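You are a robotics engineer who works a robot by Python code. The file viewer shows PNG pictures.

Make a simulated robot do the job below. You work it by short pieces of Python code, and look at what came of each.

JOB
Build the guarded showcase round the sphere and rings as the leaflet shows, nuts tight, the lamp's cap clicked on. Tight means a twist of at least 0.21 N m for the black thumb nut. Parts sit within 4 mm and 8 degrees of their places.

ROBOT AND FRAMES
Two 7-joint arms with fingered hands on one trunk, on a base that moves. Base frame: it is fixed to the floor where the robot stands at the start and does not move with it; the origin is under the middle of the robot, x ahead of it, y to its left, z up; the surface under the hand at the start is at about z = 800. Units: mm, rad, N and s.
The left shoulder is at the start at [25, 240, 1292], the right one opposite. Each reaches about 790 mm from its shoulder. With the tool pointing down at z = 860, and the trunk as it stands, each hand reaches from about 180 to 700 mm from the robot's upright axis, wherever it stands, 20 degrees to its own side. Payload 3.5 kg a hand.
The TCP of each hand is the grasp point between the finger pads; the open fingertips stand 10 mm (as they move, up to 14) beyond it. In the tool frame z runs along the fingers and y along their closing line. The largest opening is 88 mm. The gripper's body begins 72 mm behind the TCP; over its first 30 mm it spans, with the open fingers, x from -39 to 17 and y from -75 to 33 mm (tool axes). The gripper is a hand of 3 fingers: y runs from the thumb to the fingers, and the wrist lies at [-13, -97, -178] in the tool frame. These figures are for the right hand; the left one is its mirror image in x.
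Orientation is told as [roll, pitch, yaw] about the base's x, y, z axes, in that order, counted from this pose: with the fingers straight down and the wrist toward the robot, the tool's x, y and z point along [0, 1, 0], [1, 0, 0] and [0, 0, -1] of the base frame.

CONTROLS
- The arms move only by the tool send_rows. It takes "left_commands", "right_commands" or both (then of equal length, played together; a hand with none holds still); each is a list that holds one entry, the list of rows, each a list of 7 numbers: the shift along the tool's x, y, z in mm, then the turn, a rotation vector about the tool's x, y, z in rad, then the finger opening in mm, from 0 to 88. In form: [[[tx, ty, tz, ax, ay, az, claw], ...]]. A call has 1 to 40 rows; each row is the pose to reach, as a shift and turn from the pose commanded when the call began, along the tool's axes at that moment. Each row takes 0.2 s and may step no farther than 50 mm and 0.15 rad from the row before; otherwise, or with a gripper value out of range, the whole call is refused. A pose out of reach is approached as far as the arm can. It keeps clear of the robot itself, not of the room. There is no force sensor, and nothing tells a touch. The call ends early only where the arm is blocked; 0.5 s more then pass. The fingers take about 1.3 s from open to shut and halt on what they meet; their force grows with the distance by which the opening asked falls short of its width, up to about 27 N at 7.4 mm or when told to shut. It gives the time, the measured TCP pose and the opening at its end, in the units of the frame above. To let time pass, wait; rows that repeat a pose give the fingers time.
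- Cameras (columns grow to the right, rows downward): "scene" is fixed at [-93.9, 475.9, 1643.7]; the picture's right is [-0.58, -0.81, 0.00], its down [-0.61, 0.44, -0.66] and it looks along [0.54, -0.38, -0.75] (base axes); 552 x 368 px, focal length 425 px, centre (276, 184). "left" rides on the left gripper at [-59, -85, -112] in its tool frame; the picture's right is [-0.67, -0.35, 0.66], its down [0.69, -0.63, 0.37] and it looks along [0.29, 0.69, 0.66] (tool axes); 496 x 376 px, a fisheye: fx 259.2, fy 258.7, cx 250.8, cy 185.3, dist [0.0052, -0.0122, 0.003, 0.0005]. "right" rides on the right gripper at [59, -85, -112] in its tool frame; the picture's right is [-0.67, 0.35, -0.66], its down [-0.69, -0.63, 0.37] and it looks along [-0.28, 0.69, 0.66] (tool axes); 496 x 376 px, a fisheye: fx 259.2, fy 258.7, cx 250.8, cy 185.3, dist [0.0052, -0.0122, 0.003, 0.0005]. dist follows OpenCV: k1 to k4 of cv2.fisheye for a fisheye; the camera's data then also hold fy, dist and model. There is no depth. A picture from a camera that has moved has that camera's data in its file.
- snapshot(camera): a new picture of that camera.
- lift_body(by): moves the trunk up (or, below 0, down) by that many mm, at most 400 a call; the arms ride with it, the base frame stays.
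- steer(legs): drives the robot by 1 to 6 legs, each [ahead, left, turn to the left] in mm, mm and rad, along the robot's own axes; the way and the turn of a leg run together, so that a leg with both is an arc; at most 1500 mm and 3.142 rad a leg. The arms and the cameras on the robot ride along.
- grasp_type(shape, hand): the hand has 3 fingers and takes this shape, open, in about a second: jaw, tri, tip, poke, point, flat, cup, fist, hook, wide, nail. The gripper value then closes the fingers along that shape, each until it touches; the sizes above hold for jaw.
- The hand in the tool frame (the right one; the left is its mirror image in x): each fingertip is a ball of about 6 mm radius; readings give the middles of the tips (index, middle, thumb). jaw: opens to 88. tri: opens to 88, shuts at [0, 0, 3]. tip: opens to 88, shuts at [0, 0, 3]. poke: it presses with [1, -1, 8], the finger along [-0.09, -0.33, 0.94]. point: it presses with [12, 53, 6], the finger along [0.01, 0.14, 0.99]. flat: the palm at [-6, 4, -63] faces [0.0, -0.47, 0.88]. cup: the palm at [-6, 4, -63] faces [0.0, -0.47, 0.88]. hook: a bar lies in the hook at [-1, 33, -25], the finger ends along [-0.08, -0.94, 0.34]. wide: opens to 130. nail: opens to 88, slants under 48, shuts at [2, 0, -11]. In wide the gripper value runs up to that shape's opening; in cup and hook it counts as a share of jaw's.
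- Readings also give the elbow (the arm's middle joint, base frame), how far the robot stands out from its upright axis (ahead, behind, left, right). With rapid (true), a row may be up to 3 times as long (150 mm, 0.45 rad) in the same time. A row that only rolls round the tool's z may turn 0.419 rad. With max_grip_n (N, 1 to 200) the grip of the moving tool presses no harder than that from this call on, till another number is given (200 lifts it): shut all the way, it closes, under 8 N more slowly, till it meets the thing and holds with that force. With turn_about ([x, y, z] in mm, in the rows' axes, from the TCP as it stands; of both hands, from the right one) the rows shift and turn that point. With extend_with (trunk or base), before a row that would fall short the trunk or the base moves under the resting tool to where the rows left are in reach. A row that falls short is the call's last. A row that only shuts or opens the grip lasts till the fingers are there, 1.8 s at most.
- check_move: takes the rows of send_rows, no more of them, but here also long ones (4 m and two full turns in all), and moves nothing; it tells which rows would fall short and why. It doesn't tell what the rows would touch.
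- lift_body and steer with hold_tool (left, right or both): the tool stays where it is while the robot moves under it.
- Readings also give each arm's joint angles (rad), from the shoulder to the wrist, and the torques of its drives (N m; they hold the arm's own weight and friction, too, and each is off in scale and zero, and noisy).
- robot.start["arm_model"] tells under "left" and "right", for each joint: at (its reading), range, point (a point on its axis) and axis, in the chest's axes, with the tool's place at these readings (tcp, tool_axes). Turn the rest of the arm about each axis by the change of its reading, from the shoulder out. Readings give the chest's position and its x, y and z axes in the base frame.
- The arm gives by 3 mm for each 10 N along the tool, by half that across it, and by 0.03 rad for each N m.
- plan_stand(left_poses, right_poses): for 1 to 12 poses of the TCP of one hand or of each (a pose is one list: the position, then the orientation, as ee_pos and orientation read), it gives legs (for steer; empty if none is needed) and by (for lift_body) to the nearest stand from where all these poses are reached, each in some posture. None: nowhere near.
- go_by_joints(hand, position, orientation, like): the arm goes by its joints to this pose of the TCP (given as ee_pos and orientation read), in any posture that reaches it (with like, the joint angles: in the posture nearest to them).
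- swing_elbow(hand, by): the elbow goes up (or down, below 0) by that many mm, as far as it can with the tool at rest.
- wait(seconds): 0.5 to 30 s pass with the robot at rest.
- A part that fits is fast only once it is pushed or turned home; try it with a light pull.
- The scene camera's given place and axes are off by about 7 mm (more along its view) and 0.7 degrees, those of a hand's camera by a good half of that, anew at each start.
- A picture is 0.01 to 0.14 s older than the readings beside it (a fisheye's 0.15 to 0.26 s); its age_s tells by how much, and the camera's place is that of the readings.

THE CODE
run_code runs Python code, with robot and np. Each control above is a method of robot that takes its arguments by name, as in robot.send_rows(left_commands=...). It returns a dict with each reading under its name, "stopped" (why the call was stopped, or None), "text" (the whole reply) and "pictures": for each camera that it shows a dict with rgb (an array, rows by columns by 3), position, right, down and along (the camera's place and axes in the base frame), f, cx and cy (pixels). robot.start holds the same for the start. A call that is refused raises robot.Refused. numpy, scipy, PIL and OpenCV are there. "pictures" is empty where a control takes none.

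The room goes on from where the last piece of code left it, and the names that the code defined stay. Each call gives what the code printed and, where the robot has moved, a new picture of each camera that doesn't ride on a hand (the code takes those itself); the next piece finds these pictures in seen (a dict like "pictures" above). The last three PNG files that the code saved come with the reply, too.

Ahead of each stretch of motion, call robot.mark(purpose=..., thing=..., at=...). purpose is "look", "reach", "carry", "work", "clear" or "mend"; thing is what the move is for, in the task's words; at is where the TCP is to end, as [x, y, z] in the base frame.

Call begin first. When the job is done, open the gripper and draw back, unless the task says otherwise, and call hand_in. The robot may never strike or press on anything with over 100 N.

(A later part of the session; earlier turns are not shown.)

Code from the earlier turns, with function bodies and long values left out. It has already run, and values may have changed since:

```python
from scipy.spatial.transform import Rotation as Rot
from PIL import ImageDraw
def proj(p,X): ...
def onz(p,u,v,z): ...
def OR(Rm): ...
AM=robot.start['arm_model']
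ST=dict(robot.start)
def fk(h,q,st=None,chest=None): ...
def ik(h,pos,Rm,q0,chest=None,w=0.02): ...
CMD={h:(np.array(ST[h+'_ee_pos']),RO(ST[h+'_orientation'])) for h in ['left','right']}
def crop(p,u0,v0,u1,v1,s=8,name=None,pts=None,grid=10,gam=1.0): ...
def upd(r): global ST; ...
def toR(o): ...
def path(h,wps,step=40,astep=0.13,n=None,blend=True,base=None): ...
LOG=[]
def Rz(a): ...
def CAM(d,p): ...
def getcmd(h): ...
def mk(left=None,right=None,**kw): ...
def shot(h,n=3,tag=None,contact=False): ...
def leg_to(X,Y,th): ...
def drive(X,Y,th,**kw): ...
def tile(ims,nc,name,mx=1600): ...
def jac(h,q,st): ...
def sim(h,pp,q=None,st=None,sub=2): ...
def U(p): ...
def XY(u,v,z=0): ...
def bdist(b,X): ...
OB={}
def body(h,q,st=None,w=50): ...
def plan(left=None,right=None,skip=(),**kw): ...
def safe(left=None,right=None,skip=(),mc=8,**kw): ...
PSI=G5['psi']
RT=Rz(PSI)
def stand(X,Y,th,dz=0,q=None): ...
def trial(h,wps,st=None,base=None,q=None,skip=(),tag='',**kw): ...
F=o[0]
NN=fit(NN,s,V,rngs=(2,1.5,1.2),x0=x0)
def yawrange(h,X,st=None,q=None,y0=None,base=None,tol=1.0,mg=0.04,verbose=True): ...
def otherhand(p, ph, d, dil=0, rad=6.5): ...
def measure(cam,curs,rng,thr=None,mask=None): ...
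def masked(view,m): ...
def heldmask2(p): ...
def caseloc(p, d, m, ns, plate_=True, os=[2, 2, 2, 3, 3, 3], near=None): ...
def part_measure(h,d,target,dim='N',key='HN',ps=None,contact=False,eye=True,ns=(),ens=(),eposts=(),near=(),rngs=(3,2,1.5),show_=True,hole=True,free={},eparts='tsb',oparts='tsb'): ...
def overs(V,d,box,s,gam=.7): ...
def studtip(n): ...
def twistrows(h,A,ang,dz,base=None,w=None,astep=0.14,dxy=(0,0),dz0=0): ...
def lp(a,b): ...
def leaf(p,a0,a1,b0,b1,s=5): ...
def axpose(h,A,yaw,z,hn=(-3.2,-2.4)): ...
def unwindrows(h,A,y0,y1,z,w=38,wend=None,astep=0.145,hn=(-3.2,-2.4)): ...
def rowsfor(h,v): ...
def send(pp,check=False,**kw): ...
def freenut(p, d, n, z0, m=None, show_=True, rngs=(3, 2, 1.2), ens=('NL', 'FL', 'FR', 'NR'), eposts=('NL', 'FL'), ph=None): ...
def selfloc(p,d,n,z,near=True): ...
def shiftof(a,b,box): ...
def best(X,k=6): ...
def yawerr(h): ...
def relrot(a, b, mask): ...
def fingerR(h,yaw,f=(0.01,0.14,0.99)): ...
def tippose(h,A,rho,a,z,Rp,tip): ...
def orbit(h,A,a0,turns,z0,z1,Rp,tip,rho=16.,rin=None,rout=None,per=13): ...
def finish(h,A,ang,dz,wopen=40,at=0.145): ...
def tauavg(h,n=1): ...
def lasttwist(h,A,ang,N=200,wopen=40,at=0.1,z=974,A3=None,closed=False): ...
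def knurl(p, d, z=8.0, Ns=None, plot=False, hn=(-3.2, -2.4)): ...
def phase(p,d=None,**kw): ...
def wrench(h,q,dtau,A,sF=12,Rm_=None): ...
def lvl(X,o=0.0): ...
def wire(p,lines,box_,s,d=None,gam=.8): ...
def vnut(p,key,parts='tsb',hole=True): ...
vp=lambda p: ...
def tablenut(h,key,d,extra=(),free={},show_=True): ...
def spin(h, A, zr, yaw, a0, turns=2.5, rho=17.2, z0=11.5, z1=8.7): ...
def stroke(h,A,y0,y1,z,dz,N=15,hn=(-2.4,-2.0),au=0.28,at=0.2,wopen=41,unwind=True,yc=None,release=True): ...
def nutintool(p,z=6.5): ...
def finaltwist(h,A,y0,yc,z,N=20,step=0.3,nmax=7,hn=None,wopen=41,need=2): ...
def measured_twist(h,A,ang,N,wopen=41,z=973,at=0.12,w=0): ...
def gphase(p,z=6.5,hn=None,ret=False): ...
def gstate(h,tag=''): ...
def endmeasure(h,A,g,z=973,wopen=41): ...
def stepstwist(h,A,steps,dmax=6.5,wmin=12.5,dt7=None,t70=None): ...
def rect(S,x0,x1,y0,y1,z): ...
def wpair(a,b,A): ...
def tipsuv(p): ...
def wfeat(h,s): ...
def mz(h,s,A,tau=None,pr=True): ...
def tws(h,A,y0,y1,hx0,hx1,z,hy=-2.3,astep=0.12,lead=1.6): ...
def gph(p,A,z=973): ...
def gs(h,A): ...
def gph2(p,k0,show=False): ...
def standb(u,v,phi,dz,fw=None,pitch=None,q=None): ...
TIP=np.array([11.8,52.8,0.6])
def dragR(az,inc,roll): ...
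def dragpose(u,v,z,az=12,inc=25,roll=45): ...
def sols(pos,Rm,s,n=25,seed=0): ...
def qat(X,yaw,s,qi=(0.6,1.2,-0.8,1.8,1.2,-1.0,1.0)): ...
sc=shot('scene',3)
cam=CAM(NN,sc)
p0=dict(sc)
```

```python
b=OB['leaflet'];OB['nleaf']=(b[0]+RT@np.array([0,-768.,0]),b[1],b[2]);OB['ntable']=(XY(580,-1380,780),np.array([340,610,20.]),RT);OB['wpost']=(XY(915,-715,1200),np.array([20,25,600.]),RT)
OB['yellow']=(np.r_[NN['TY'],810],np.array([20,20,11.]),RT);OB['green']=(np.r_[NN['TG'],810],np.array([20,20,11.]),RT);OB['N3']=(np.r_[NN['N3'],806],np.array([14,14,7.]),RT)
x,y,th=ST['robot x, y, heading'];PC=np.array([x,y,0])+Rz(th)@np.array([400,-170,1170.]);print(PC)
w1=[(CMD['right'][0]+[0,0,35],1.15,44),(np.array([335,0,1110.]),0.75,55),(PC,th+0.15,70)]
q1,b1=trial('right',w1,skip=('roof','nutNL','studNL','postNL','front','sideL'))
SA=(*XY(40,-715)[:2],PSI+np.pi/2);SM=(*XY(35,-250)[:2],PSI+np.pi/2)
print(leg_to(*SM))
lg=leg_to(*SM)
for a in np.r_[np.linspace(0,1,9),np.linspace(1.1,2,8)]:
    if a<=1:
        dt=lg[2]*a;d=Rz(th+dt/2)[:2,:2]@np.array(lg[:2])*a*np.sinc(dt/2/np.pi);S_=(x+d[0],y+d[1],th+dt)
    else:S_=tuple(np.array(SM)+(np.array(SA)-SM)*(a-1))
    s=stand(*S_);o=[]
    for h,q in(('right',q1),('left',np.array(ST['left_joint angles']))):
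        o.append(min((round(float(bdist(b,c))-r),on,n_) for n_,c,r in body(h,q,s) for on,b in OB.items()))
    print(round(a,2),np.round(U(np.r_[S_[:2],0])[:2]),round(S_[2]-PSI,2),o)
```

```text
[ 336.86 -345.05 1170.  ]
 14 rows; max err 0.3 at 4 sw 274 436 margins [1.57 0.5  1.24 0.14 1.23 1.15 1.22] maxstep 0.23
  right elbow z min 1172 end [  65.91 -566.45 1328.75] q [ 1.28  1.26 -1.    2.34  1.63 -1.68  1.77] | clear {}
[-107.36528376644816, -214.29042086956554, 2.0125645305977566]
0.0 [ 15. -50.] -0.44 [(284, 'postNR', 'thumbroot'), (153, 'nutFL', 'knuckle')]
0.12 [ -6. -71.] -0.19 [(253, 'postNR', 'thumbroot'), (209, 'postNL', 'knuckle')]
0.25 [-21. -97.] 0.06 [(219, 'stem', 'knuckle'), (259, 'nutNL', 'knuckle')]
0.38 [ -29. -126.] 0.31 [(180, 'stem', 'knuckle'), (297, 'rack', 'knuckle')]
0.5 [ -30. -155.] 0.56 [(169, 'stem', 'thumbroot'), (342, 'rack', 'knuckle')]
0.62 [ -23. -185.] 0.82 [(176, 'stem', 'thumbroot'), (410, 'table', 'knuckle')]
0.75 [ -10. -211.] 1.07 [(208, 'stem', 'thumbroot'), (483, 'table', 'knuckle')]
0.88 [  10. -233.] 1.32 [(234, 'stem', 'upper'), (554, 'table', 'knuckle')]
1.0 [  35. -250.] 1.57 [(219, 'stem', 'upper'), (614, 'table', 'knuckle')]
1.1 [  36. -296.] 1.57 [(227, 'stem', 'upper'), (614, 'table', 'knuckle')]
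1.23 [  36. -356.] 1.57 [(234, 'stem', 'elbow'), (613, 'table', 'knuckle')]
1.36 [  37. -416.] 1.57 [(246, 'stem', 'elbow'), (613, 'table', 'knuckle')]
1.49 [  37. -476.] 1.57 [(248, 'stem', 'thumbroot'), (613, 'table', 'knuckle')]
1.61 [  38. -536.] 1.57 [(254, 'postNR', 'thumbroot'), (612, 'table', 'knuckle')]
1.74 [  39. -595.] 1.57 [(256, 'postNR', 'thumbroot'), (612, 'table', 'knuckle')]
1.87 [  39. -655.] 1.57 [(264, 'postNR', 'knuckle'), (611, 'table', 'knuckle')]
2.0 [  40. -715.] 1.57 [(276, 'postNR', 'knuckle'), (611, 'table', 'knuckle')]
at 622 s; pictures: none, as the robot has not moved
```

```python
PC=np.array([x,y,0])+Rz(th)@np.array([380,-330,1160.]);print(PC)
w1=[(CMD['right'][0]+[0,0,35],1.15,44),(np.array([365,10,1095.]),0.8,55),(np.array([390,-200,1140.]),0.2,70),(PC,th-0.2,88)]
q1,b1=trial('right',w1,skip=('roof','nutNL','studNL','postNL','front','sideL'))
sA0=standb(40,-715,np.pi/2,0);pA,RA_,_=fk('right',q1,sA0);print(np.round(U(pA)),OR(RA_))
sA=standb(40,-715,np.pi/2,-200);q2=sim('right',[(pA-[0,0,200],RA_,88)]*6,q1,sA)[-1][0];print(q2)
e0=dragpose(760,-545,900,az=25,inc=35,roll=25);e1=dragpose(850,-470,860);e2=dragpose(865,-360,835);e3=dragpose(865,-322,816.3)
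w2=[(XY(560,-470,950),0.95,88),e0,e1,e2,e3]
q3,b3=trial('right',w2,st=sA,base=(pA-[0,0,200],RA_),q=q2,skip=('table',))
w3=[dragpose(865,-420,816.3),dragpose(850,-490,816.3,az=20,inc=32,roll=35),dragpose(825,-535,816.3,az=30,inc=40,roll=25)]
q4,b4=trial('right',w3,st=sA,base=b3,q=q3,skip=('table',))
```

```text
[ 263.21 -488.49 1160.  ]
 18 rows; max err 0.5 at 9 sw 262 435 margins [1.6  0.5  1.24 0.09 1.3  1.19 1.25] maxstep 0.19
  right elbow z min 1172 end [ -83.55 -570.68 1374.2 ] q [ 1.03  1.78 -0.93  2.39  1.55 -1.38  1.66] | clear {}
[ 369. -330. 1162.] [ 0.   -0.    1.46]
[-0.69  1.77  1.    2.51  1.61 -1.44  1.68]
 20 rows; max err 12.1 at 2 sw 238 575 margins [0.   0.83 1.17 0.01 0.69 1.44 1.34] maxstep 0.27
  right elbow z min 953 end [ 608.7  -574.52  953.95] q [ 0.05  1.06  0.84  0.64  2.   -1.14 -0.16] | clear {'wall': (38, 'knuckle', 19), 'lbase': (14, 'thumbroot', 19), 'gusset': (19, 'thumbroot', 19)}
 7 rows; max err 0.4 at 1 sw 475 572 margins [0.41 1.16 1.51 0.65 0.73 1.61 2.82] maxstep 0.23
  right elbow z min 946 end [ 561.22 -786.15  978.03] q [-0.74  0.76  1.03  1.47  1.74 -0.98  0.19] | clear {'lbase': (14, 'thumbroot', 0), 'wall': (38, 'knuckle', 0), 'gusset': (35, 'thumbroot', 0)}
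at 622 s; pictures: none, as the robot has not moved
```

```python
PC=np.array([x,y,0])+Rz(th)@np.array([470,-230,1120.]);print(PC)
w1=[(CMD['right'][0]+[0,0,35],1.15,44),(np.array([385,15,1090.]),0.85,55),(np.array([415,-200,1115.]),0.3,70),(PC,th+0.05,88)]
q1,b1=trial('right',w1,skip=('roof','nutNL','studNL','postNL','front','sideL'))
for a in np.r_[np.linspace(0,1,9),np.linspace(1.1,2,5)]:
    if a<=1:
        dt=lg[2]*a;d=Rz(th+dt/2)[:2,:2]@np.array(lg[:2])*a*np.sinc(dt/2/np.pi);S_=(x+d[0],y+d[1],th+dt)
    else:S_=tuple(np.array(SM)+(np.array(SA)-SM)*(a-1))
    s=stand(*S_);print(min((round(float(bdist(b,c))-r),on,n_) for n_,c,r in body('right',q1,s) for on,b in OB.items()),end=' ')
pA,RA_,_=fk('right',q1,sA0);print(np.round(U(pA)),OR(RA_))
e0=dragpose(815,-520,1090,az=20,inc=30,roll=35)
q2,b2=trial('right',[(XY(560,-370,1120),1.25,88),e0],st=sA0,base=(pA,RA_),q=q1)
q=q2
for dz in (-50,-100,-150,-200):
    s=standb(40,-715,np.pi/2,dz);q=sim('right',[(b2[0]+[0,0,dz],b2[1],88)]*4,q,s)[-1][0];print(dz,np.round(q,2),min((round(float(bdist(b,c))-r),on,n_) for n_,c,r in body('right',q,s) for on,b in OB.items()))
q3,b3=trial('right',[e1,e2,e3],st=sA,base=(b2[0]-[0,0,200],b2[1]),q=q,skip=('table',))
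q4,b4=trial('right',w3,st=sA,base=b3,q=q3,skip=('table',))
```

```text
[ 382.04 -425.42 1120.  ]
 16 rows; max err 0.5 at 10 sw 336 436 margins [1.59 0.5  1.24 0.39 1.43 1.33 1.47] maxstep 0.14
  right elbow z min 1171 end [  49.45 -572.82 1294.67] q [ 1.1   1.26 -0.99  2.1   1.43 -1.49  1.53] | clear {}
(291, 'postNR', 'cam') (249, 'postNR', 'thumbroot') (206, 'postFR', 'knuckle') (162, 'stem', 'thumbroot') (122, 'stem', 'thumbroot') (126, 'stem', 'thumbroot') (172, 'stem', 'thumbroot') (202, 'postNL', 'thumbroot') (200, 'stem', 'upper') (203, 'stem', 'elbow') (188, 'nutNL', 'thumbroot') (172, 'stem', 'thumbroot') (178, 'stem', 'knuckle') (194, 'postNR', 'knuckle') [ 269. -241. 1122.] [ 0.   -0.    1.71]
 17 rows; max err 0.5 at 2 sw 310 475 margins [1.83 0.23 0.46 0.28 1.43 1.39 1.47] maxstep 0.22
  right elbow z min 1301 end [ 615.97 -678.16 1418.01] q [ 0.69  2.15 -2.1   1.47  1.03  0.87  1.19] | clear {}
-50 [ 0.69  2.16 -2.15  1.46  1.04  0.96  1.16] (89, 'nleaf', 'wrist')
-100 [ 0.7   2.16 -2.19  1.45  1.05  1.04  1.12] (64, 'nleaf', 'wrist')
-150 [ 0.7   2.15 -2.24  1.44  1.06  1.13  1.08] (56, 'nleaf', 'wrist')
-200 [ 0.71  2.14 -2.3   1.43  1.07  1.23  1.04] (55, 'nleaf', 'wrist')
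 7 rows; max err 0.4 at 5 sw 498 575 margins [1.82 0.52 0.15 0.61 1.64 1.35 1.43] maxstep 0.24
  right elbow z min 1059 end [ 620.96 -498.58 1058.67] q [ 0.77  1.52 -2.37  0.64  1.23  1.21  1.57] | clear {'wall': (38, 'knuckle', 6), 'lbase': (14, 'thumbroot', 6), 'leaflet': (24, 'fore', 6), 'gusset': (19, 'thumbroot', 6)}
 7 rows; max err 0.4 at 1 sw 477 573 margins [1.7  0.51 0.18 0.65 1.58 1.4  1.48] maxstep 0.23
  right elbow z min 1064 end [ 618.39 -583.98 1190.6 ] q [ 0.77  2.05 -2.34  1.45  1.27  0.92  0.96] | clear {'leaflet': (38, 'fore', 0), 'lbase': (14, 'thumbroot', 0), 'wall': (38, 'knuckle', 0), 'gusset': (35, 'thumbroot', 0)}
at 622 s; pictures: none, as the robot has not moved
```

```python
X=np.array([XY(u_,v_,0) for u_ in(-300,-450,-600) for v_ in(-1000,-750,-500,-250,0)]);sc_=[]
for p in LOG:
    if p['h']=='scene':continue
    d=X-p['position'];d/=np.linalg.norm(d,axis=1)[:,None];c=d@p['along'];sc_.append(((c>0.62).sum()+c.mean(),p['id']))
sc_.sort(reverse=True);print(sc_[:12]);ids=[];
for s_,i in sc_:
    if all(np.linalg.norm(LOG[i]['along']-LOG[j]['along'])>.3 for j in ids):ids.append(i)
    if len(ids)==4:break
tile([crop(LOG[i],0,0,496,376,1.6,grid=0,gam=.7,pts=proj(LOG[i],X)) for i in ids],2,'a.png');print(ids)
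```

```text
[(np.float64(15.969590354547659), 276), (np.float64(15.966716691367068), 333), (np.float64(15.966716691367068), 332), (np.float64(15.965190069916565), 331), (np.float64(15.965016945568278), 335), (np.float64(15.964327986739324), 339), (np.float64(15.95674213251544), 341), (np.float64(15.9553246698617), 344), (np.float64(15.95524562555819), 342), (np.float64(15.942626781526494), 337), (np.float64(15.906149795363259), 330), (np.float64(15.904851296660949), 338)]
[276, 330, 261, 170]
at 622 s; pictures: a.png
```

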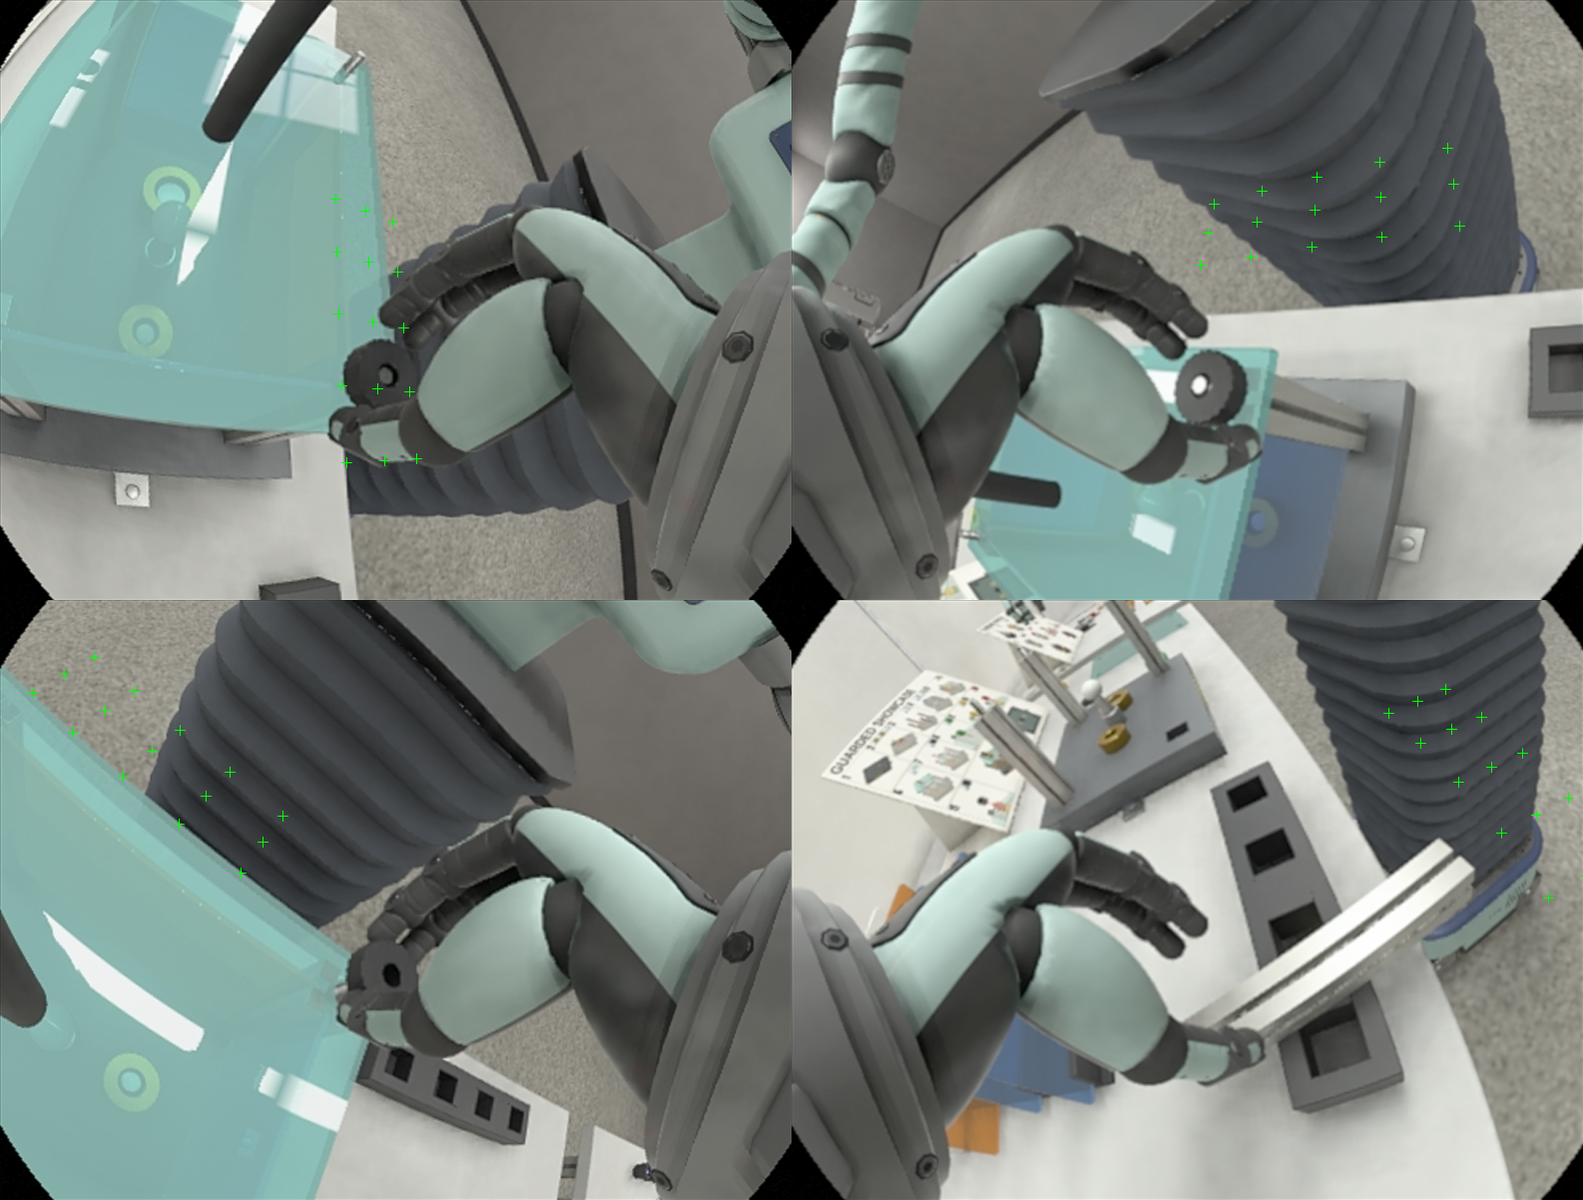

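```python
def robline(p,pts):
    x_,y_,t_=p['st']['robot x, y, heading'];return np.array([x_,y_,0])+np.array(pts,float)@Rz(t_).T
ims=[]
for i in (276,330,261,170):
    p=LOG[i];im=crop(p,0,0,496,376,1.6,grid=0,gam=.6);dr=ImageDraw.Draw(im)
    for hw,col in((130,(0,255,0)),(170,(255,255,0)),(200,(255,0,0))):
        for z in (800,1000):
            t=np.linspace(-1,1,30);pts=[(a*170,s_*hw,z) for a in t for s_ in(-1,1)]+[(170,a*hw,z) for a in t]
            for u_,v_ in proj(p,robline(p,pts)):
                x_,y_=(u_+.5)*1.6,(v_+.5)*1.6;dr.ellipse([x_-1.2,y_-1.2,x_+1.2,y_+1.2],fill=col)
    ims.append(im)
tile(ims,2,'a.png')
```

```text
at 622 s; pictures: a.png
```

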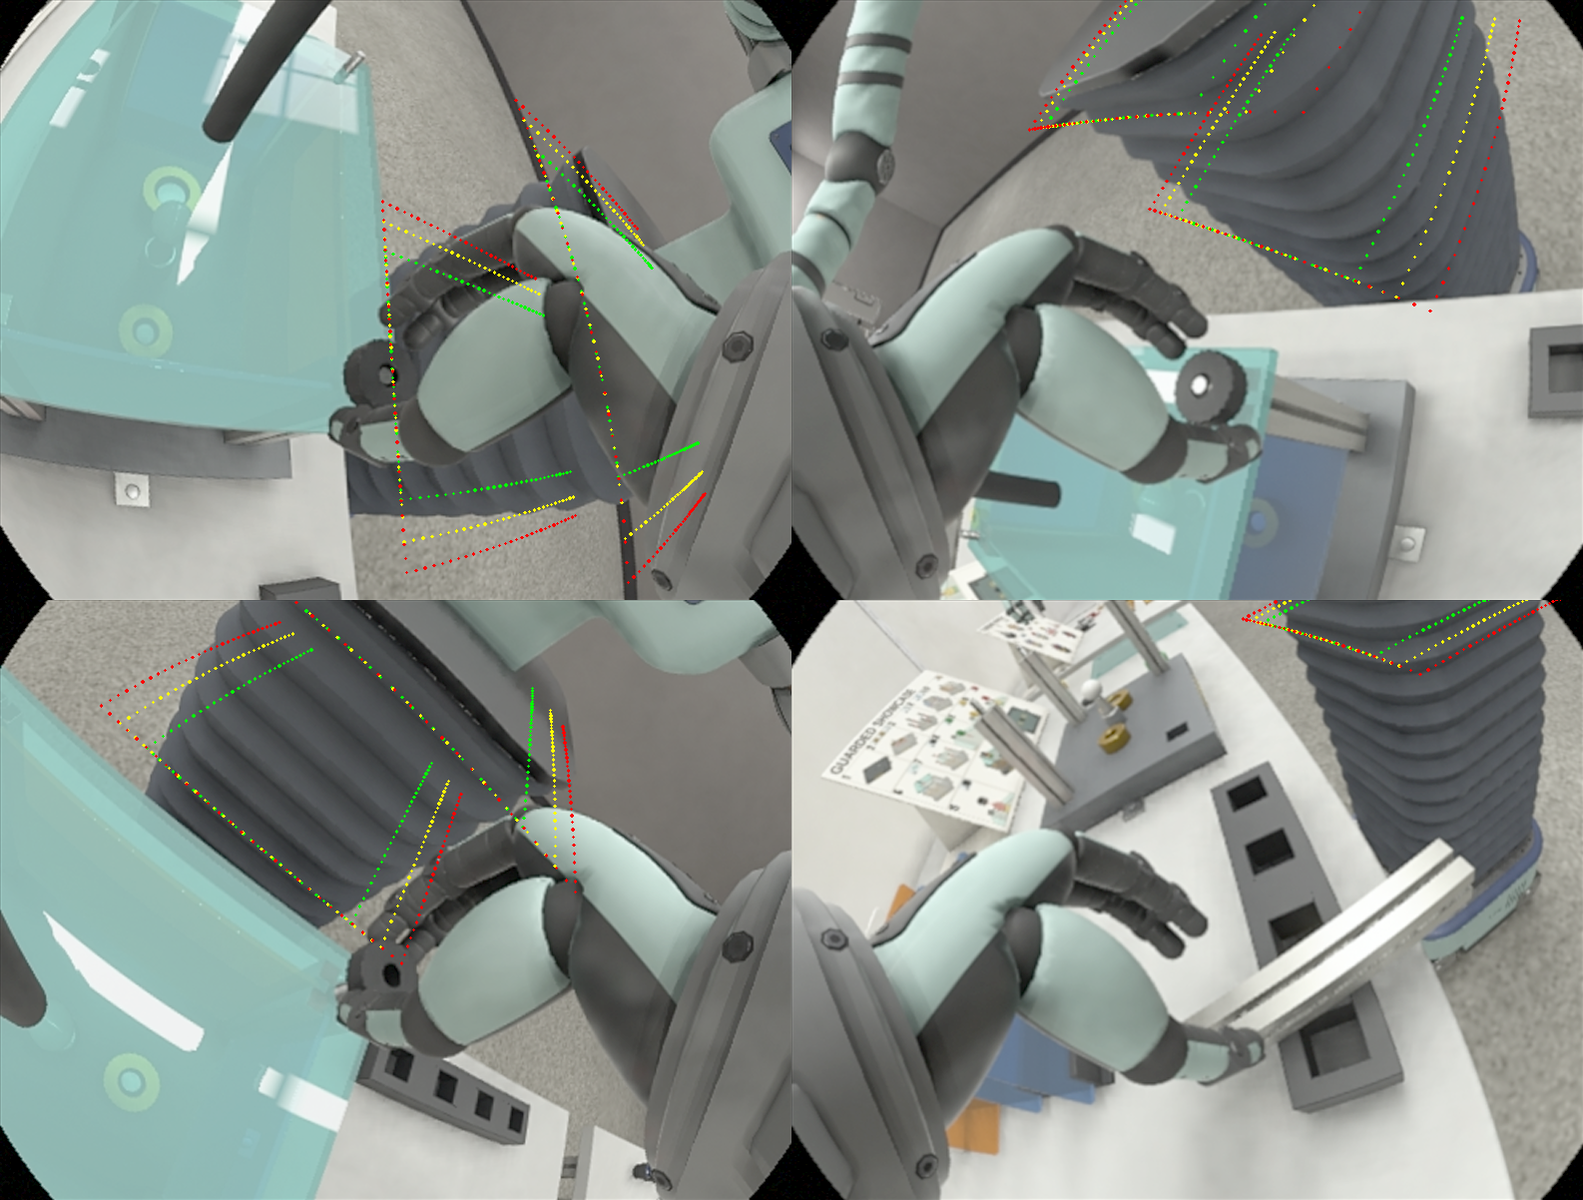

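```python
robot.mark(purpose='clear',thing='near-left thumb nut',at=[float(v) for v in PC])
safe(right=w1,skip=('roof','nutNL','studNL','postNL','front','sideL'))
print(ST['right_elbow'],ST['stands out'])
robot.mark(purpose='reach',thing='thumb nut behind the leaflet',at=[float(v) for v in XY(269,-241,1120)])
SM=(*XY(30,-250)[:2],PSI+np.pi/2)
drive(*SM)
x_,y_,t_=ST['robot x, y, heading'];print(U([x_,y_,0]),t_-PSI)
```

```text
16 rows: every row is in reach
  right elbow z min 1171 end [  49.45 -572.82 1294.67] q [ 1.1   1.26 -0.99  2.1   1.43 -1.49  1.53] | clear {}
t 626.2
right cmd [ 382.04 -425.42 1120.  ] [ 0.   0.  -0.3] read-cmd [-1.54 -0.28  0.  ] [3. 1. 2.] fk-cmd [-1.66  0.89  3.17] w 86.9 
   elb [48.2, -574.9, 1298.1] q [1.119, 1.271, -1.007, 2.103, 1.436, -1.485, 1.534] tau [9.83, 5.87, 5.64, -0.11, -0.38, -0.01, 0.11]
[48.2, -574.9, 1298.1] [539.0, 265.0, 598.0, 545.0]
leg [-112.32 -211.01    2.01] stopped None |  [47.7, -242.3, 1.71] [539.0, 257.0, 599.0, 544.0] [51.0, -263.7, 1289.2]
left cmd [-335.08   36.23 1069.76] [   0.     1.6 1154.4] mrad; minus reading [ 1.32 -1.27  0.16  0.22  2.1   2.42] rms 0.19
right cmd [ 209.08  258.6  1120.67] [   2.6    1.6 1759.6] mrad; minus reading [ 0.28  0.6   0.77 -0.74  0.49 -0.39] rms 0.18
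[  25.3  -245.65    0.  ] 1.61823179619714
at 632 s; pictures: scene
```

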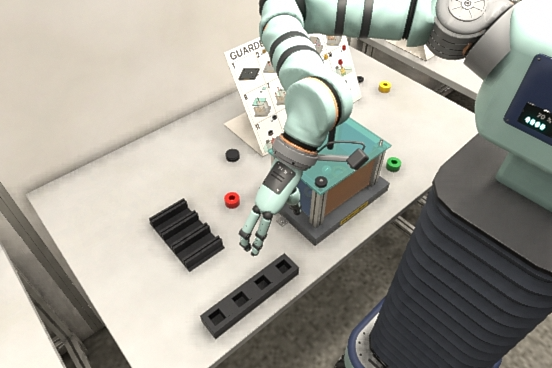

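```python
SA=(*XY(36,-708)[:2],PSI+np.pi/2-0.015)
drive(*SA)
x_,y_,t_=ST['robot x, y, heading'];print(U([x_,y_,0]),t_-PSI)
pr=shot('right',3);pl=shot('left',3)
tile([crop(p,0,0,496,376,1.6,grid=0,gam=.8) for p in (pr,pl)],2,'a.png')
print(ST['right_joint angles'],U(ST['right_elbow']))
```

```text
leg [-462.54   -3.21   -0.06] stopped None |  [100.3, -711.2, 1.65] [541.0, 250.0, 599.0, 544.0] [102.8, -732.2, 1288.5]
left cmd [-264.02 -412.62 1069.68] [  -0.     2.1 1095. ] mrad; minus reading [-0.22 -1.72  1.18  4.39 -0.05 -0.02] rms 0.21
right cmd [ 292.4  -223.01 1120.34] [   1.9    2.2 1700.3] mrad; minus reading [ 0.5  -2.81  1.34  2.83  0.24  0.29] rms 0.15
[  34.7 -717.4    0. ] 1.55823179619714
[1.117, 1.271, -1.007, 2.101, 1.435, -1.485, 1.534] [ 520.03 -513.52 1298.8 ]
at 635 s; pictures: scene, a.png
```

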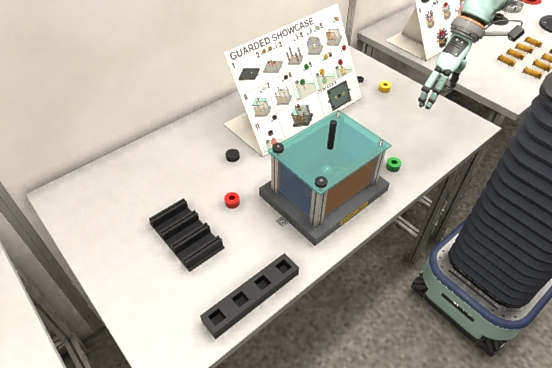

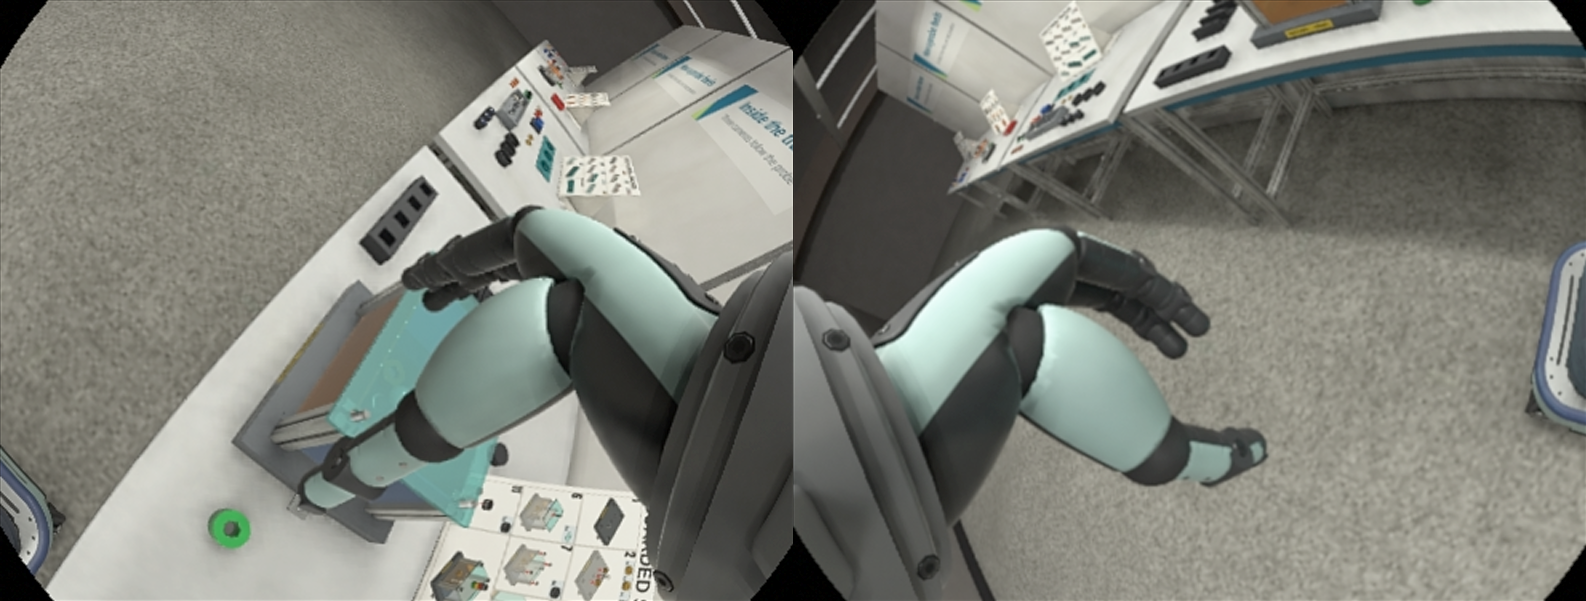

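```python
w2=[(XY(560,-370,1120),1.25,88),e0]
ok,m=plan(right=w2)
print(send(mk(None,w2),True))
```

```text
17 rows: every row is in reach
  right elbow z min 1302 end [ 613.2  -669.17 1416.95] q [ 0.38  2.12 -1.85  1.46  1.1   0.92  1.18] | clear {}
every row is in reach
right fingertips at the last pose, as now bent (base frame): [[861.0, -449.0, 1085.0], [871.0, -456.0, 1078.0], [796.0, -521.0, 1065.0]]
at 635 s; pictures: scene
```

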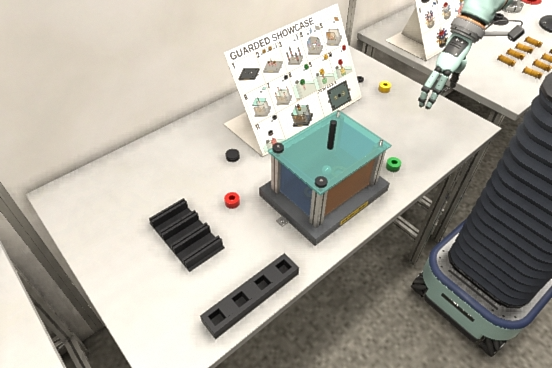

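```python
def tipclear(pp,tips,skip=('table',),r=7):
    best={}
    for k,(p,Rm,w) in enumerate(pp):
        for j,t in enumerate(tips):
            for on,b in OB.items():
                if on in skip:continue
                d=float(bdist(b,p+Rm@np.array(t,float)))-r
                if d<best.get(on,(45,))[0]:best[on]=(round(d),j,k)
    print('  tips',best)
JT=[(5,49,2),(-9,50,3),(0,-50,1)];PT=[TIP,(15,26,-22),(-8,-6,-48),(9,45,-25)]
w2=[(XY(580,-440,1135),1.25,88),e0]
tipclear(mk(None,w2)['right'],JT)
robot.mark(purpose='reach',thing='thumb nut behind the leaflet',at=[float(v) for v in e0[0]])
safe(right=w2)
upd(robot.grasp_type(shape='point',hand='right'));print(ST['right_fingertips'],ST['right_width'])
pr=shot('right',3);crop(pr,0,0,496,376,2.4,'a.png',grid=0,gam=.8,pts=proj(CAM(NN,pr),np.array([np.r_[NN['N4'],812],np.r_[NN['N3'],812],XY(766,-470,1066),XY(813,-470,803)])))
```

```text
tips {'leaflet': (31, 0, 14)}
17 rows: every row is in reach
  right elbow z min 1303 end [ 597.28 -799.69 1319.62] q [ 1.87  2.56 -2.41  1.38  2.86 -0.54 -0.53] | clear {}
t 638.4
right cmd [ 830.83 -486.77 1075.28] [ 0.47 -0.19  0.79] read-cmd [ 0.47 -1.43 -2.88] [-2.  2.  3.] fk-cmd [-0.09 -2.83 -1.4 ] w 86.9 
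   elb [595.9, -802.8, 1319.2] q [1.887, 2.567, -2.414, 1.384, 2.833, -0.543, -0.517] tau [-2.76, -5.08, 5.34, -1.26, 0.14, 0.24, 0.12]
[[11.6, 57.4, -1.7], [-7.9, -5.8, -45.9], [16.7, 28.5, -22.9]] 0.2
at 640 s; pictures: scene, a.png
```

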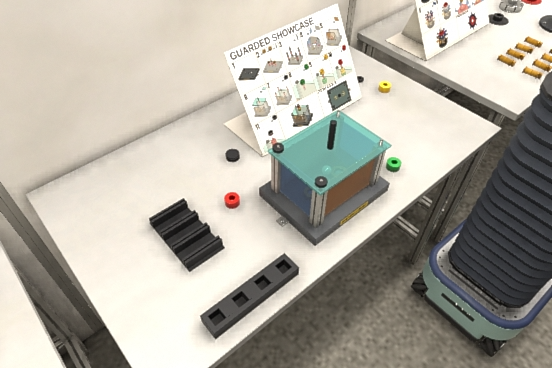

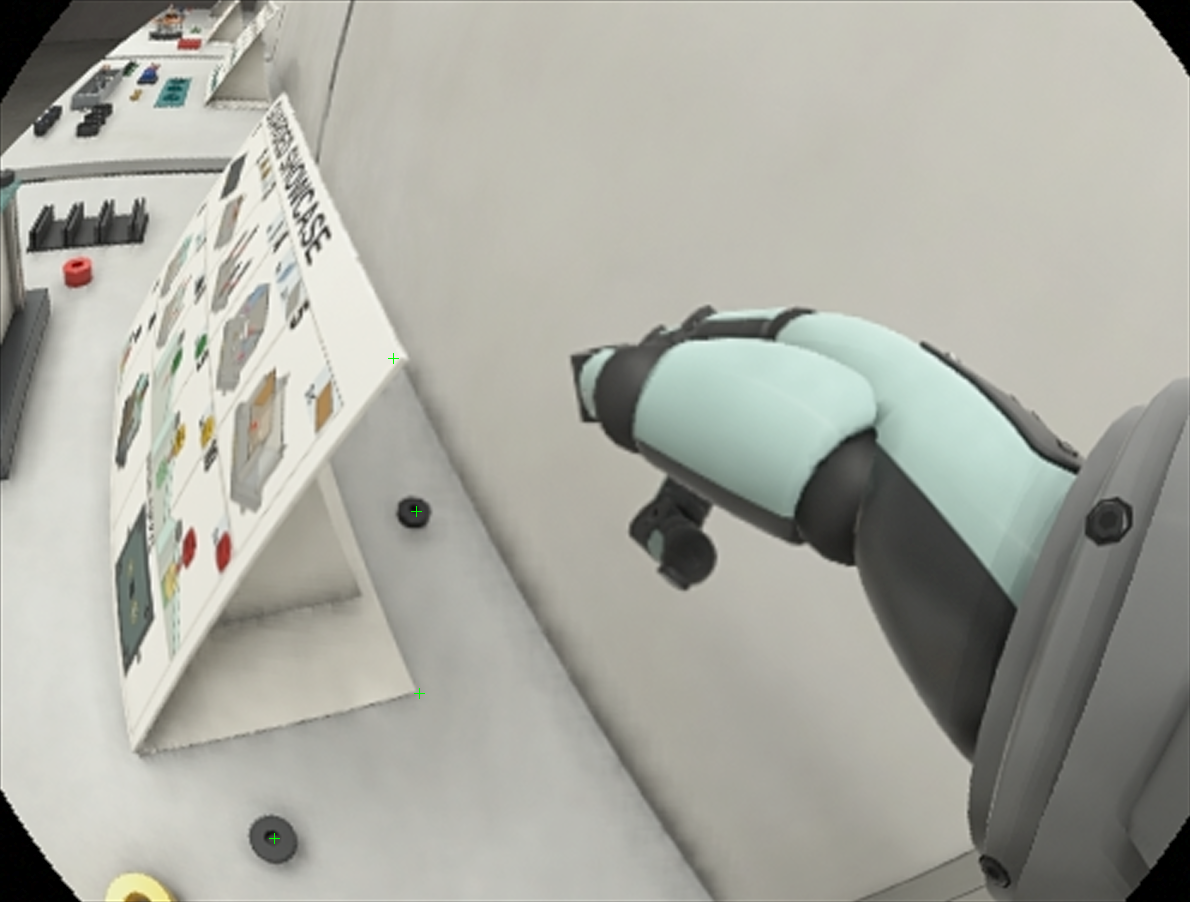

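```python
q=np.array(ST['right_joint angles']);b2=CMD['right'];US=(34.7,-717.4,1.558)
for dz in (-50,-100,-150,-210):
    s=standb(*US,dz);q=sim('right',[(b2[0]+[0,0,dz],b2[1],88)]*4,q,s)[-1][0];pf,Rf,pts=fk('right',q,s);print(dz,np.round(q,2),np.round(pf-b2[0]),np.round(U(pts[3])),min((round(float(bdist(b,c))-r),on,n_) for n_,c,r in body('right',q,s) for on,b in OB.items()))
sA=standb(*US,-210)
q3,b3=trial('right',[e1,e2,e3],st=sA,base=(b2[0]-[0,0,210],b2[1]),q=q,skip=('table',))
q4,b4=trial('right',w3,st=sA,base=b3,q=q3,skip=('table',))
tipclear([(b2[0]+[0,0,dz],b2[1],0) for dz in range(0,-220,-10)],PT)
tipclear(path('right',[e1,e2,e3],base=(b2[0]-[0,0,210],b2[1]),step=10),PT)
```

```text
-50 [ 1.88  2.57 -2.4   1.35  2.86 -0.58 -0.51] [  4.   7. -49.] [ 521. -833. 1273.] (91, 'leaflet', 'knuckle')
-100 [ 1.85  2.57 -2.39  1.33  2.86 -0.62 -0.59] [   8.   -5. -110.] [ 520. -816. 1232.] (77, 'nleaf', 'wrist')
-150 [ 1.92  2.57 -2.37  1.28  2.86 -0.68 -0.46] [  13.   19. -150.] [ 523. -795. 1177.] (79, 'wall', 'knuckle')
-210 [ 1.81  2.57 -2.41  1.29  2.86 -0.66 -0.71] [  19.  -28. -239.] [ 518. -777. 1138.] (67, 'nleaf', 'fore')
 7 rows; max err 49.0 at 1 sw 531 577 margins [0.03 0.   0.   0.57 0.   1.75 2.51] maxstep 0.25
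  right elbow z min 1012 end [ 606.78 -607.49 1012.21] q [ 2.93  2.57 -2.57  0.76  2.37 -0.96 -0.19] | clear {'leaflet': (12, 'cam', 6), 'gusset': (32, 'thumbroot', 6)}
 7 rows; max err 40.8 at 0 sw 492 585 margins [0.03 0.   0.   0.41 0.   1.63 2.24] maxstep 0.37
  right elbow z min 1012 end [ 588.9  -725.78 1127.88] q [ 1.86  2.57 -2.51  1.37  2.86 -0.42 -0.66] | clear {'leaflet': (21, 'cam', 0), 'wall': (36, 'knuckle', 2)}
  tips {}
  tips {'lbase': (38, 2, 23)}
at 640 s; pictures: none, as the robot has not moved
```

```python
def selfmotion(h,q,st,sg,n=60,ds=0.06):
    q=np.array(q,float);p0,R0_,_=fk(h,q,st);out=[];last=None;lo,hi=np.array(AM[h]['range']).T
    for k in range(n):
        p,Rm,pts,J=jac(h,q,st);J[3:]*=300;nv=np.linalg.svd(J)[2][-1]
        if last is None:nv*=sg*np.sign(fk(h,q+nv*.01,st)[2][3][2]-pts[3][2])
        else:nv*=np.sign(nv@last)
        last=nv;e=np.r_[p0-p,Rot.from_matrix(R0_@Rm.T).as_rotvec()*300];q=q+np.linalg.pinv(J)@e+nv*ds;out.append((q.copy(),pts[3]))
    return out
for sg in(-1,1):
    o=selfmotion('right',ST['right_joint angles'],ST,sg,n=100)
    for q_,el in o[::7]:print(sg,np.round(q_,2),np.round(U(el)))
```

```text
-1 [ 1.9   2.58 -2.41  1.39  2.78 -0.55 -0.48] [ 522. -856. 1317.]
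-1 [ 2.03  2.66 -2.36  1.38  2.48 -0.64 -0.26] [ 515. -863. 1289.]
-1 [ 2.19  2.76 -2.27  1.37  2.21 -0.79 -0.07] [ 506. -865. 1252.]
-1 [ 2.38  2.87 -2.15  1.36  1.99 -1.    0.07] [ 496. -856. 1209.]
-1 [ 2.6   2.96 -2.01  1.35  1.81 -1.25  0.16] [ 486. -831. 1166.]
-1 [ 2.82  3.03 -1.84  1.35  1.65 -1.5   0.19] [ 479. -792. 1132.]
-1 [ 3.06  3.07 -1.65  1.34  1.5  -1.75  0.2 ] [ 475. -742. 1112.]
-1 [ 3.3   3.06 -1.46  1.34  1.33 -1.98  0.16] [ 475. -688. 1111.]
-1 [ 3.54  3.02 -1.28  1.35  1.13 -2.15  0.06] [ 480. -635. 1128.]
-1 [ 3.76  2.95 -1.11  1.35  0.87 -2.23 -0.1 ] [ 487. -595. 1160.]
-1 [ 3.95  2.86 -0.98  1.36  0.6  -2.21 -0.3 ] [ 497. -569. 1198.]
-1 [ 4.11  2.77 -0.88  1.37  0.32 -2.13 -0.5 ] [ 506. -557. 1237.]
-1 [ 4.28  2.67 -0.79  1.38  0.04 -2.01 -0.71] [ 515. -556. 1275.]
-1 [ 4.45  2.56 -0.72  1.39 -0.23 -1.86 -0.9 ] [ 524. -564. 1313.]
-1 [ 4.63  2.44 -0.68  1.4  -0.49 -1.69 -1.08] [ 532. -582. 1347.]
1 [ 1.87  2.55 -2.42  1.39  2.87 -0.53 -0.55] [ 522. -856. 1317.]
1 [ 1.75  2.48 -2.45  1.39  3.19 -0.5  -0.78] [ 528. -845. 1339.]
1 [ 1.63  2.41 -2.46  1.4   3.52 -0.51 -1.01] [ 533. -831. 1359.]
1 [ 1.48  2.34 -2.45  1.41  3.84 -0.56 -1.21] [ 538. -814. 1377.]
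1 [ 1.28  2.26 -2.4   1.42  4.15 -0.64 -1.36] [ 542. -792. 1393.]
1 [ 1.01  2.18 -2.28  1.43  4.4  -0.74 -1.45] [ 546. -768. 1406.]
1 [ 0.71  2.14 -2.08  1.45  4.59 -0.84 -1.48] [ 549. -746. 1413.]
1 [ 0.39  2.11 -1.86  1.46  4.72 -0.91 -1.49] [ 550. -729. 1416.]
1 [ 0.08  2.1  -1.61  1.46  4.83 -0.98 -1.48] [ 551. -715. 1417.]
1 [-0.24  2.11 -1.37  1.46  4.94 -1.05 -1.47] [ 551. -701. 1417.]
1 [-0.56  2.13 -1.14  1.45  5.05 -1.13 -1.44] [ 550. -686. 1415.]
1 [-0.88  2.17 -0.92  1.44  5.18 -1.23 -1.4 ] [ 549. -667. 1410.]
1 [-1.18  2.24 -0.76  1.42  5.35 -1.36 -1.33] [ 546. -642. 1400.]
1 [-1.45  2.34 -0.69  1.41  5.57 -1.53 -1.22] [ 541. -614. 1382.]
1 [-1.67  2.45 -0.69  1.4   5.81 -1.71 -1.07] [ 534. -587. 1354.]
at 640 s; pictures: none, as the robot has not moved
```

```python
qn=np.array(ST['right_joint angles']);ch=(np.array(ST['chest position']),np.array(ST['chest axes']).T)
def jpath(q0,q1,n=30):
    best={};dev=0;p0=fk('right',q0)[0];p1=fk('right',q1)[0];zs=[]
    for a in np.linspace(0,1,n):
        q=q0+(q1-q0)*a;p,Rm,_=fk('right',q);dev=max(dev,np.linalg.norm(p-(p0+(p1-p0)*a)))
        for n_,c,r in body('right',q)+[('tip',p+Rm@np.array(t,float),7) for t in PT]:
            for on,b in OB.items():
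                d=float(bdist(b,c))-r
                if d<best.get(on,(90,))[0]:best[on]=(round(d),n_,round(a,1))
    return round(dev),best
for tgt in (e0,dragpose(805,-535,1090,az=20,inc=30,roll=35)):
  for qi in ([0.38,2.12,-1.85,1.46,1.1,0.92,1.18],[1.28,2.26,-2.3,1.42,1.2,0.64,1.0],[0.8,2.14,-2.1,1.45,1.1,0.8,1.15]):
    q1_,e1_,e2_=ik('right',tgt[0],tgt[1],np.array(qi),chest=ch,w=.05);print(np.round(q1_,2),round(e1_,2),jpath(qn,q1_))
    q=q1_
    for dz in (-70,-140,-210):q=sim('right',[(tgt[0]+[0,0,dz],tgt[1],88)]*4,q,standb(*US,dz))[-1][0]
    trial('right',[e1,e2,e3],st=sA,base=(tgt[0]-[0,0,210],tgt[1]),q=q,skip=('table',))
```

```text
[ 0.38  2.12 -1.84  1.46  1.1   0.9   1.18] 0.0 (140, {'leaflet': (64, 'tip', np.float64(1.0)), 'wall': (-13, 'tip', np.float64(0.5)), 'wpost': (37, 'palm', np.float64(0.4))})
 7 rows; max err 0.4 at 5 sw 500 576 margins [1.51 0.54 0.54 0.6  1.75 1.4  1.35] maxstep 0.25
  right elbow z min 1054 end [ 623.22 -518.84 1054.41] q [ 0.61  1.58 -1.93  0.63  0.96  1.1   1.65] | clear {'wall': (38, 'knuckle', 6), 'lbase': (14, 'thumbroot', 6), 'gusset': (19, 'thumbroot', 6), 'leaflet': (31, 'fore', 6)}
[ 1.02  2.19 -2.27  1.44  0.87  0.73  1.33] 0.0 (105, {'leaflet': (64, 'tip', np.float64(1.0)), 'wall': (3, 'tip', np.float64(0.5)), 'wpost': (47, 'palm', np.float64(0.4))})
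 7 rows; max err 0.5 at 5 sw 504 577 margins [1.94 0.5  0.04 0.59 1.61 1.34 1.41] maxstep 0.26
  right elbow z min 1051 end [ 616.15 -496.76 1050.71] q [ 0.84  1.52 -2.48  0.62  1.25  1.24  1.59] | clear {'wall': (38, 'knuckle', 6), 'lbase': (14, 'thumbroot', 6), 'leaflet': (23, 'fore', 6), 'gusset': (19, 'thumbroot', 6)}
[ 0.74  2.15 -2.1   1.45  0.99  0.81  1.25] 0.0 (119, {'leaflet': (64, 'tip', np.float64(1.0)), 'wall': (-4, 'tip', np.float64(0.5)), 'wpost': (42, 'palm', np.float64(0.4))})
 7 rows; max err 0.4 at 5 sw 503 577 margins [1.87 0.51 0.12 0.59 1.66 1.35 1.4 ] maxstep 0.25
  right elbow z min 1052 end [ 617.42 -500.23 1051.85] q [ 0.81  1.53 -2.4   0.62  1.2   1.21  1.6 ] | clear {'wall': (38, 'knuckle', 6), 'lbase': (14, 'thumbroot', 6), 'leaflet': (24, 'fore', 6), 'gusset': (19, 'thumbroot', 6)}
[ 0.38  2.14 -1.88  1.51  1.12  0.94  1.12] 0.0 (136, {'leaflet': (64, 'tip', np.float64(0.0)), 'wall': (-7, 'tip', np.float64(0.5)), 'wpost': (36, 'palm', np.float64(0.4))})
 7 rows; max err 0.0 at 6 sw 492 576 margins [1.53 0.52 0.5  0.6  1.75 1.41 1.35] maxstep 0.22
  right elbow z min 1054 end [ 622.96 -517.9  1054.42] q [ 0.63  1.58 -1.96  0.63  0.97  1.1   1.65] | clear {'wall': (38, 'knuckle', 6), 'lbase': (14, 'thumbroot', 6), 'gusset': (19, 'thumbroot', 6), 'leaflet': (31, 'fore', 6)}
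[ 1.02  2.23 -2.28  1.49  0.88  0.74  1.28] 0.0 (102, {'leaflet': (64, 'tip', np.float64(0.0)), 'wall': (10, 'tip', np.float64(0.5)), 'wpost': (47, 'palm', np.float64(0.4))})
 7 rows; max err 0.5 at 4 sw 496 577 margins [1.93 0.46 0.02 0.59 1.6  1.33 1.41] maxstep 0.22
  right elbow z min 1050 end [ 615.77 -495.77 1050.34] q [ 0.85  1.51 -2.5   0.62  1.26  1.24  1.59] | clear {'lbase': (14, 'thumbroot', 6), 'leaflet': (22, 'fore', 6), 'wall': (38, 'knuckle', 6), 'gusset': (19, 'thumbroot', 6)}
[ 0.75  2.18 -2.13  1.5   1.01  0.84  1.19] 0.0 (115, {'leaflet': (64, 'tip', np.float64(0.0)), 'wall': (3, 'tip', np.float64(0.5)), 'wpost': (42, 'palm', np.float64(0.4))})
 7 rows; max err 0.4 at 4 sw 495 577 margins [1.89 0.48 0.09 0.59 1.64 1.34 1.41] maxstep 0.22
  right elbow z min 1051 end [ 616.83 -498.59 1051.34] q [ 0.83  1.52 -2.44  0.62  1.22  1.22  1.59] | clear {'lbase': (14, 'thumbroot', 6), 'leaflet': (23, 'fore', 6), 'wall': (38, 'knuckle', 6), 'gusset': (19, 'thumbroot', 6)}
at 640 s; pictures: none, as the robot has not moved
```

```python
for args in ((730,-560,1090,25,35,35),(690,-560,1090,25,35,35),(700,-540,1090,10,35,35),(680,-545,1090,5,30,40),(660,-550,1085,15,35,35)):
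    tgt=dragpose(*args[:3],az=args[3],inc=args[4],roll=args[5])
    q1_,e1_,e2_=ik('right',tgt[0],tgt[1],np.array([0.5,2.14,-1.8,1.8,1.2,0.9,1.0]),chest=ch,w=.05);print(args,np.round(q1_,2),round(e1_,2),jpath(qn,q1_))
    q=q1_
    for dz in (-70,-140,-210):q=sim('right',[(tgt[0]+[0,0,dz],tgt[1],88)]*4,q,standb(*US,dz))[-1][0]
    trial('right',[dragpose(815,-525,872),e1,e2,e3],st=sA,base=(tgt[0]-[0,0,210],tgt[1]),q=q,skip=('table',))
```

```text
(730, -560, 1090, 25, 35, 35) [ 0.4   2.37 -1.87  1.94  1.36  0.74  0.9 ] 0.0 (96, {'leaflet': (64, 'tip', np.float64(0.0)), 'wall': (55, 'tip', np.float64(0.4)), 'wpost': (69, 'knuckle', np.float64(0.4))})
 9 rows; max err 0.5 at 6 sw 418 576 margins [1.63 0.3  0.27 0.59 1.73 1.19 1.38] maxstep 0.3
  right elbow z min 1054 end [ 620.38 -509.08 1053.78] q [ 0.73  1.56 -2.18  0.63  1.08  1.16  1.62] | clear {'nleaf': (31, 'wrist', 1), 'lbase': (14, 'thumbroot', 8), 'wall': (38, 'knuckle', 8), 'gusset': (19, 'thumbroot', 8), 'leaflet': (28, 'fore', 8)}
(690, -560, 1090, 25, 35, 35) [ 0.38  2.43 -1.87  2.11  1.49  0.75  0.72] 0.0 (87, {'leaflet': (64, 'tip', np.float64(0.0)), 'wall': (75, 'tip', np.float64(0.3)), 'wpost': (86, 'knuckle', np.float64(0.3))})
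 10 rows; max err 0.4 at 7 sw 379 576 margins [1.62 0.22 0.27 0.57 1.68 1.19 1.38] maxstep 0.28
  right elbow z min 1054 end [ 620.37 -509.06 1053.78] q [ 0.73  1.56 -2.18  0.63  1.08  1.16  1.62] | clear {'nleaf': (32, 'wrist', 2), 'lbase': (14, 'thumbroot', 9), 'wall': (38, 'knuckle', 9), 'gusset': (19, 'thumbroot', 9), 'leaflet': (28, 'fore', 9)}
(700, -540, 1090, 10, 35, 35) [ 0.39  2.33 -1.85  1.86  1.02  0.87  0.97] 0.0 (123, {'leaflet': (64, 'tip', np.float64(0.0)), 'wall': (41, 'tip', np.float64(0.4)), 'wpost': (62, 'knuckle', np.float64(0.3))})
 10 rows; max err 0.4 at 8 sw 427 576 margins [1.63 0.31 0.3  0.59 1.77 1.23 1.38] maxstep 0.21
  right elbow z min 1054 end [ 620.67 -510.01 1053.9 ] q [ 0.72  1.56 -2.16  0.63  1.07  1.15  1.62] | clear {'nleaf': (34, 'wrist', 1), 'wall': (38, 'knuckle', 9), 'lbase': (14, 'thumbroot', 9), 'gusset': (19, 'thumbroot', 9), 'leaflet': (28, 'fore', 9)}
(680, -545, 1090, 5, 30, 40) [ 0.42  2.3  -1.95  1.86  0.96  1.07  0.89] 0.0 (129, {'leaflet': (64, 'tip', np.float64(0.0)), 'wall': (38, 'tip', np.float64(0.4)), 'wpost': (62, 'knuckle', np.float64(0.3))})
 10 rows; max err 0.5 at 8 sw 428 576 margins [1.63 0.36 0.28 0.59 1.76 1.2  1.38] maxstep 0.19
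  right elbow z min 1054 end [ 620.49 -509.43 1053.83] q [ 0.72  1.56 -2.17  0.63  1.08  1.15  1.62] | clear {'nleaf': (25, 'wrist', 1), 'lbase': (14, 'thumbroot', 9), 'wall': (38, 'knuckle', 9), 'gusset': (19, 'thumbroot', 9), 'leaflet': (28, 'fore', 9)}
(660, -550, 1085, 15, 35, 35) [ 0.42  2.41 -1.9   2.1   1.27  0.8   0.74] 0.0 (97, {'leaflet': (64, 'tip', np.float64(0.0)), 'wall': (74, 'tip', np.float64(0.3)), 'wpost': (87, 'knuckle', np.float64(0.3))})
 11 rows; max err 0.4 at 9 sw 377 576 margins [1.67 0.21 0.25 0.56 1.76 1.22 1.38] maxstep 0.22
  right elbow z min 1054 end [ 619.96 -507.75 1053.57] q [ 0.74  1.56 -2.21  0.63  1.1   1.16  1.62] | clear {'nleaf': (32, 'wrist', 2), 'wall': (38, 'knuckle', 10), 'lbase': (14, 'thumbroot', 10), 'gusset': (19, 'thumbroot', 10), 'leaflet': (27, 'fore', 10)}
at 640 s; pictures: none, as the robot has not moved
```

```python
tgt=dragpose(715,-555,1090,az=25,inc=35,roll=35)
q1_,e1_,e2_=ik('right',tgt[0],tgt[1],np.array([0.2,2.3,-1.6,1.9,1.3,0.8,0.9]),chest=ch,w=.05);print(np.round(q1_,2),jpath(qn,q1_))
robot.mark(purpose='reach',thing='thumb nut behind the leaflet',at=[float(v) for v in tgt[0]])
r=upd(robot.go_by_joints(hand='right',position=[float(v) for v in tgt[0]],orientation=[float(v) for v in OR(tgt[1])],like=[float(v) for v in q1_]));print(r['stopped'],r['text'][:200])
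getcmd('right');print(ST['right_joint angles'],U(ST['right_elbow']),ST['right_fingertips'])
```

```text
[ 0.17  2.37 -1.72  2.01  1.45  0.84  0.81] (107, {'leaflet': (64, 'tip', np.float64(0.0)), 'wall': (54, 'tip', np.float64(0.4)), 'wpost': (69, 'knuckle', np.float64(0.3))})
None t: 643.4
left_ee_pos: [-263.1, -413.6, 1069.3]
left_orientation: [0.0, 0.002, 1.094]
left_width: 43.9
left_shape: jaw
left_fingertips: [[-5.0, 28.3, 3.0], [9.4, 28.3, 3.5], [1.1, -28.9, 2.2]]
left_joi
right cmd [ 730.38 -529.2  1079.42] [ 421.5 -115.8  704.4] mrad; minus reading [ 0.28  0.2   0.12 -0.42  1.26  3.5 ] rms 0.24
[0.15, 2.374, -1.716, 2.014, 1.452, 0.864, 0.808] [ 506.   -723.82 1483.1 ] [[12.2, 52.1, 0.4], [-7.8, -5.9, -48.3], [14.6, 26.0, -23.2]]
at 643 s; pictures: scene
```

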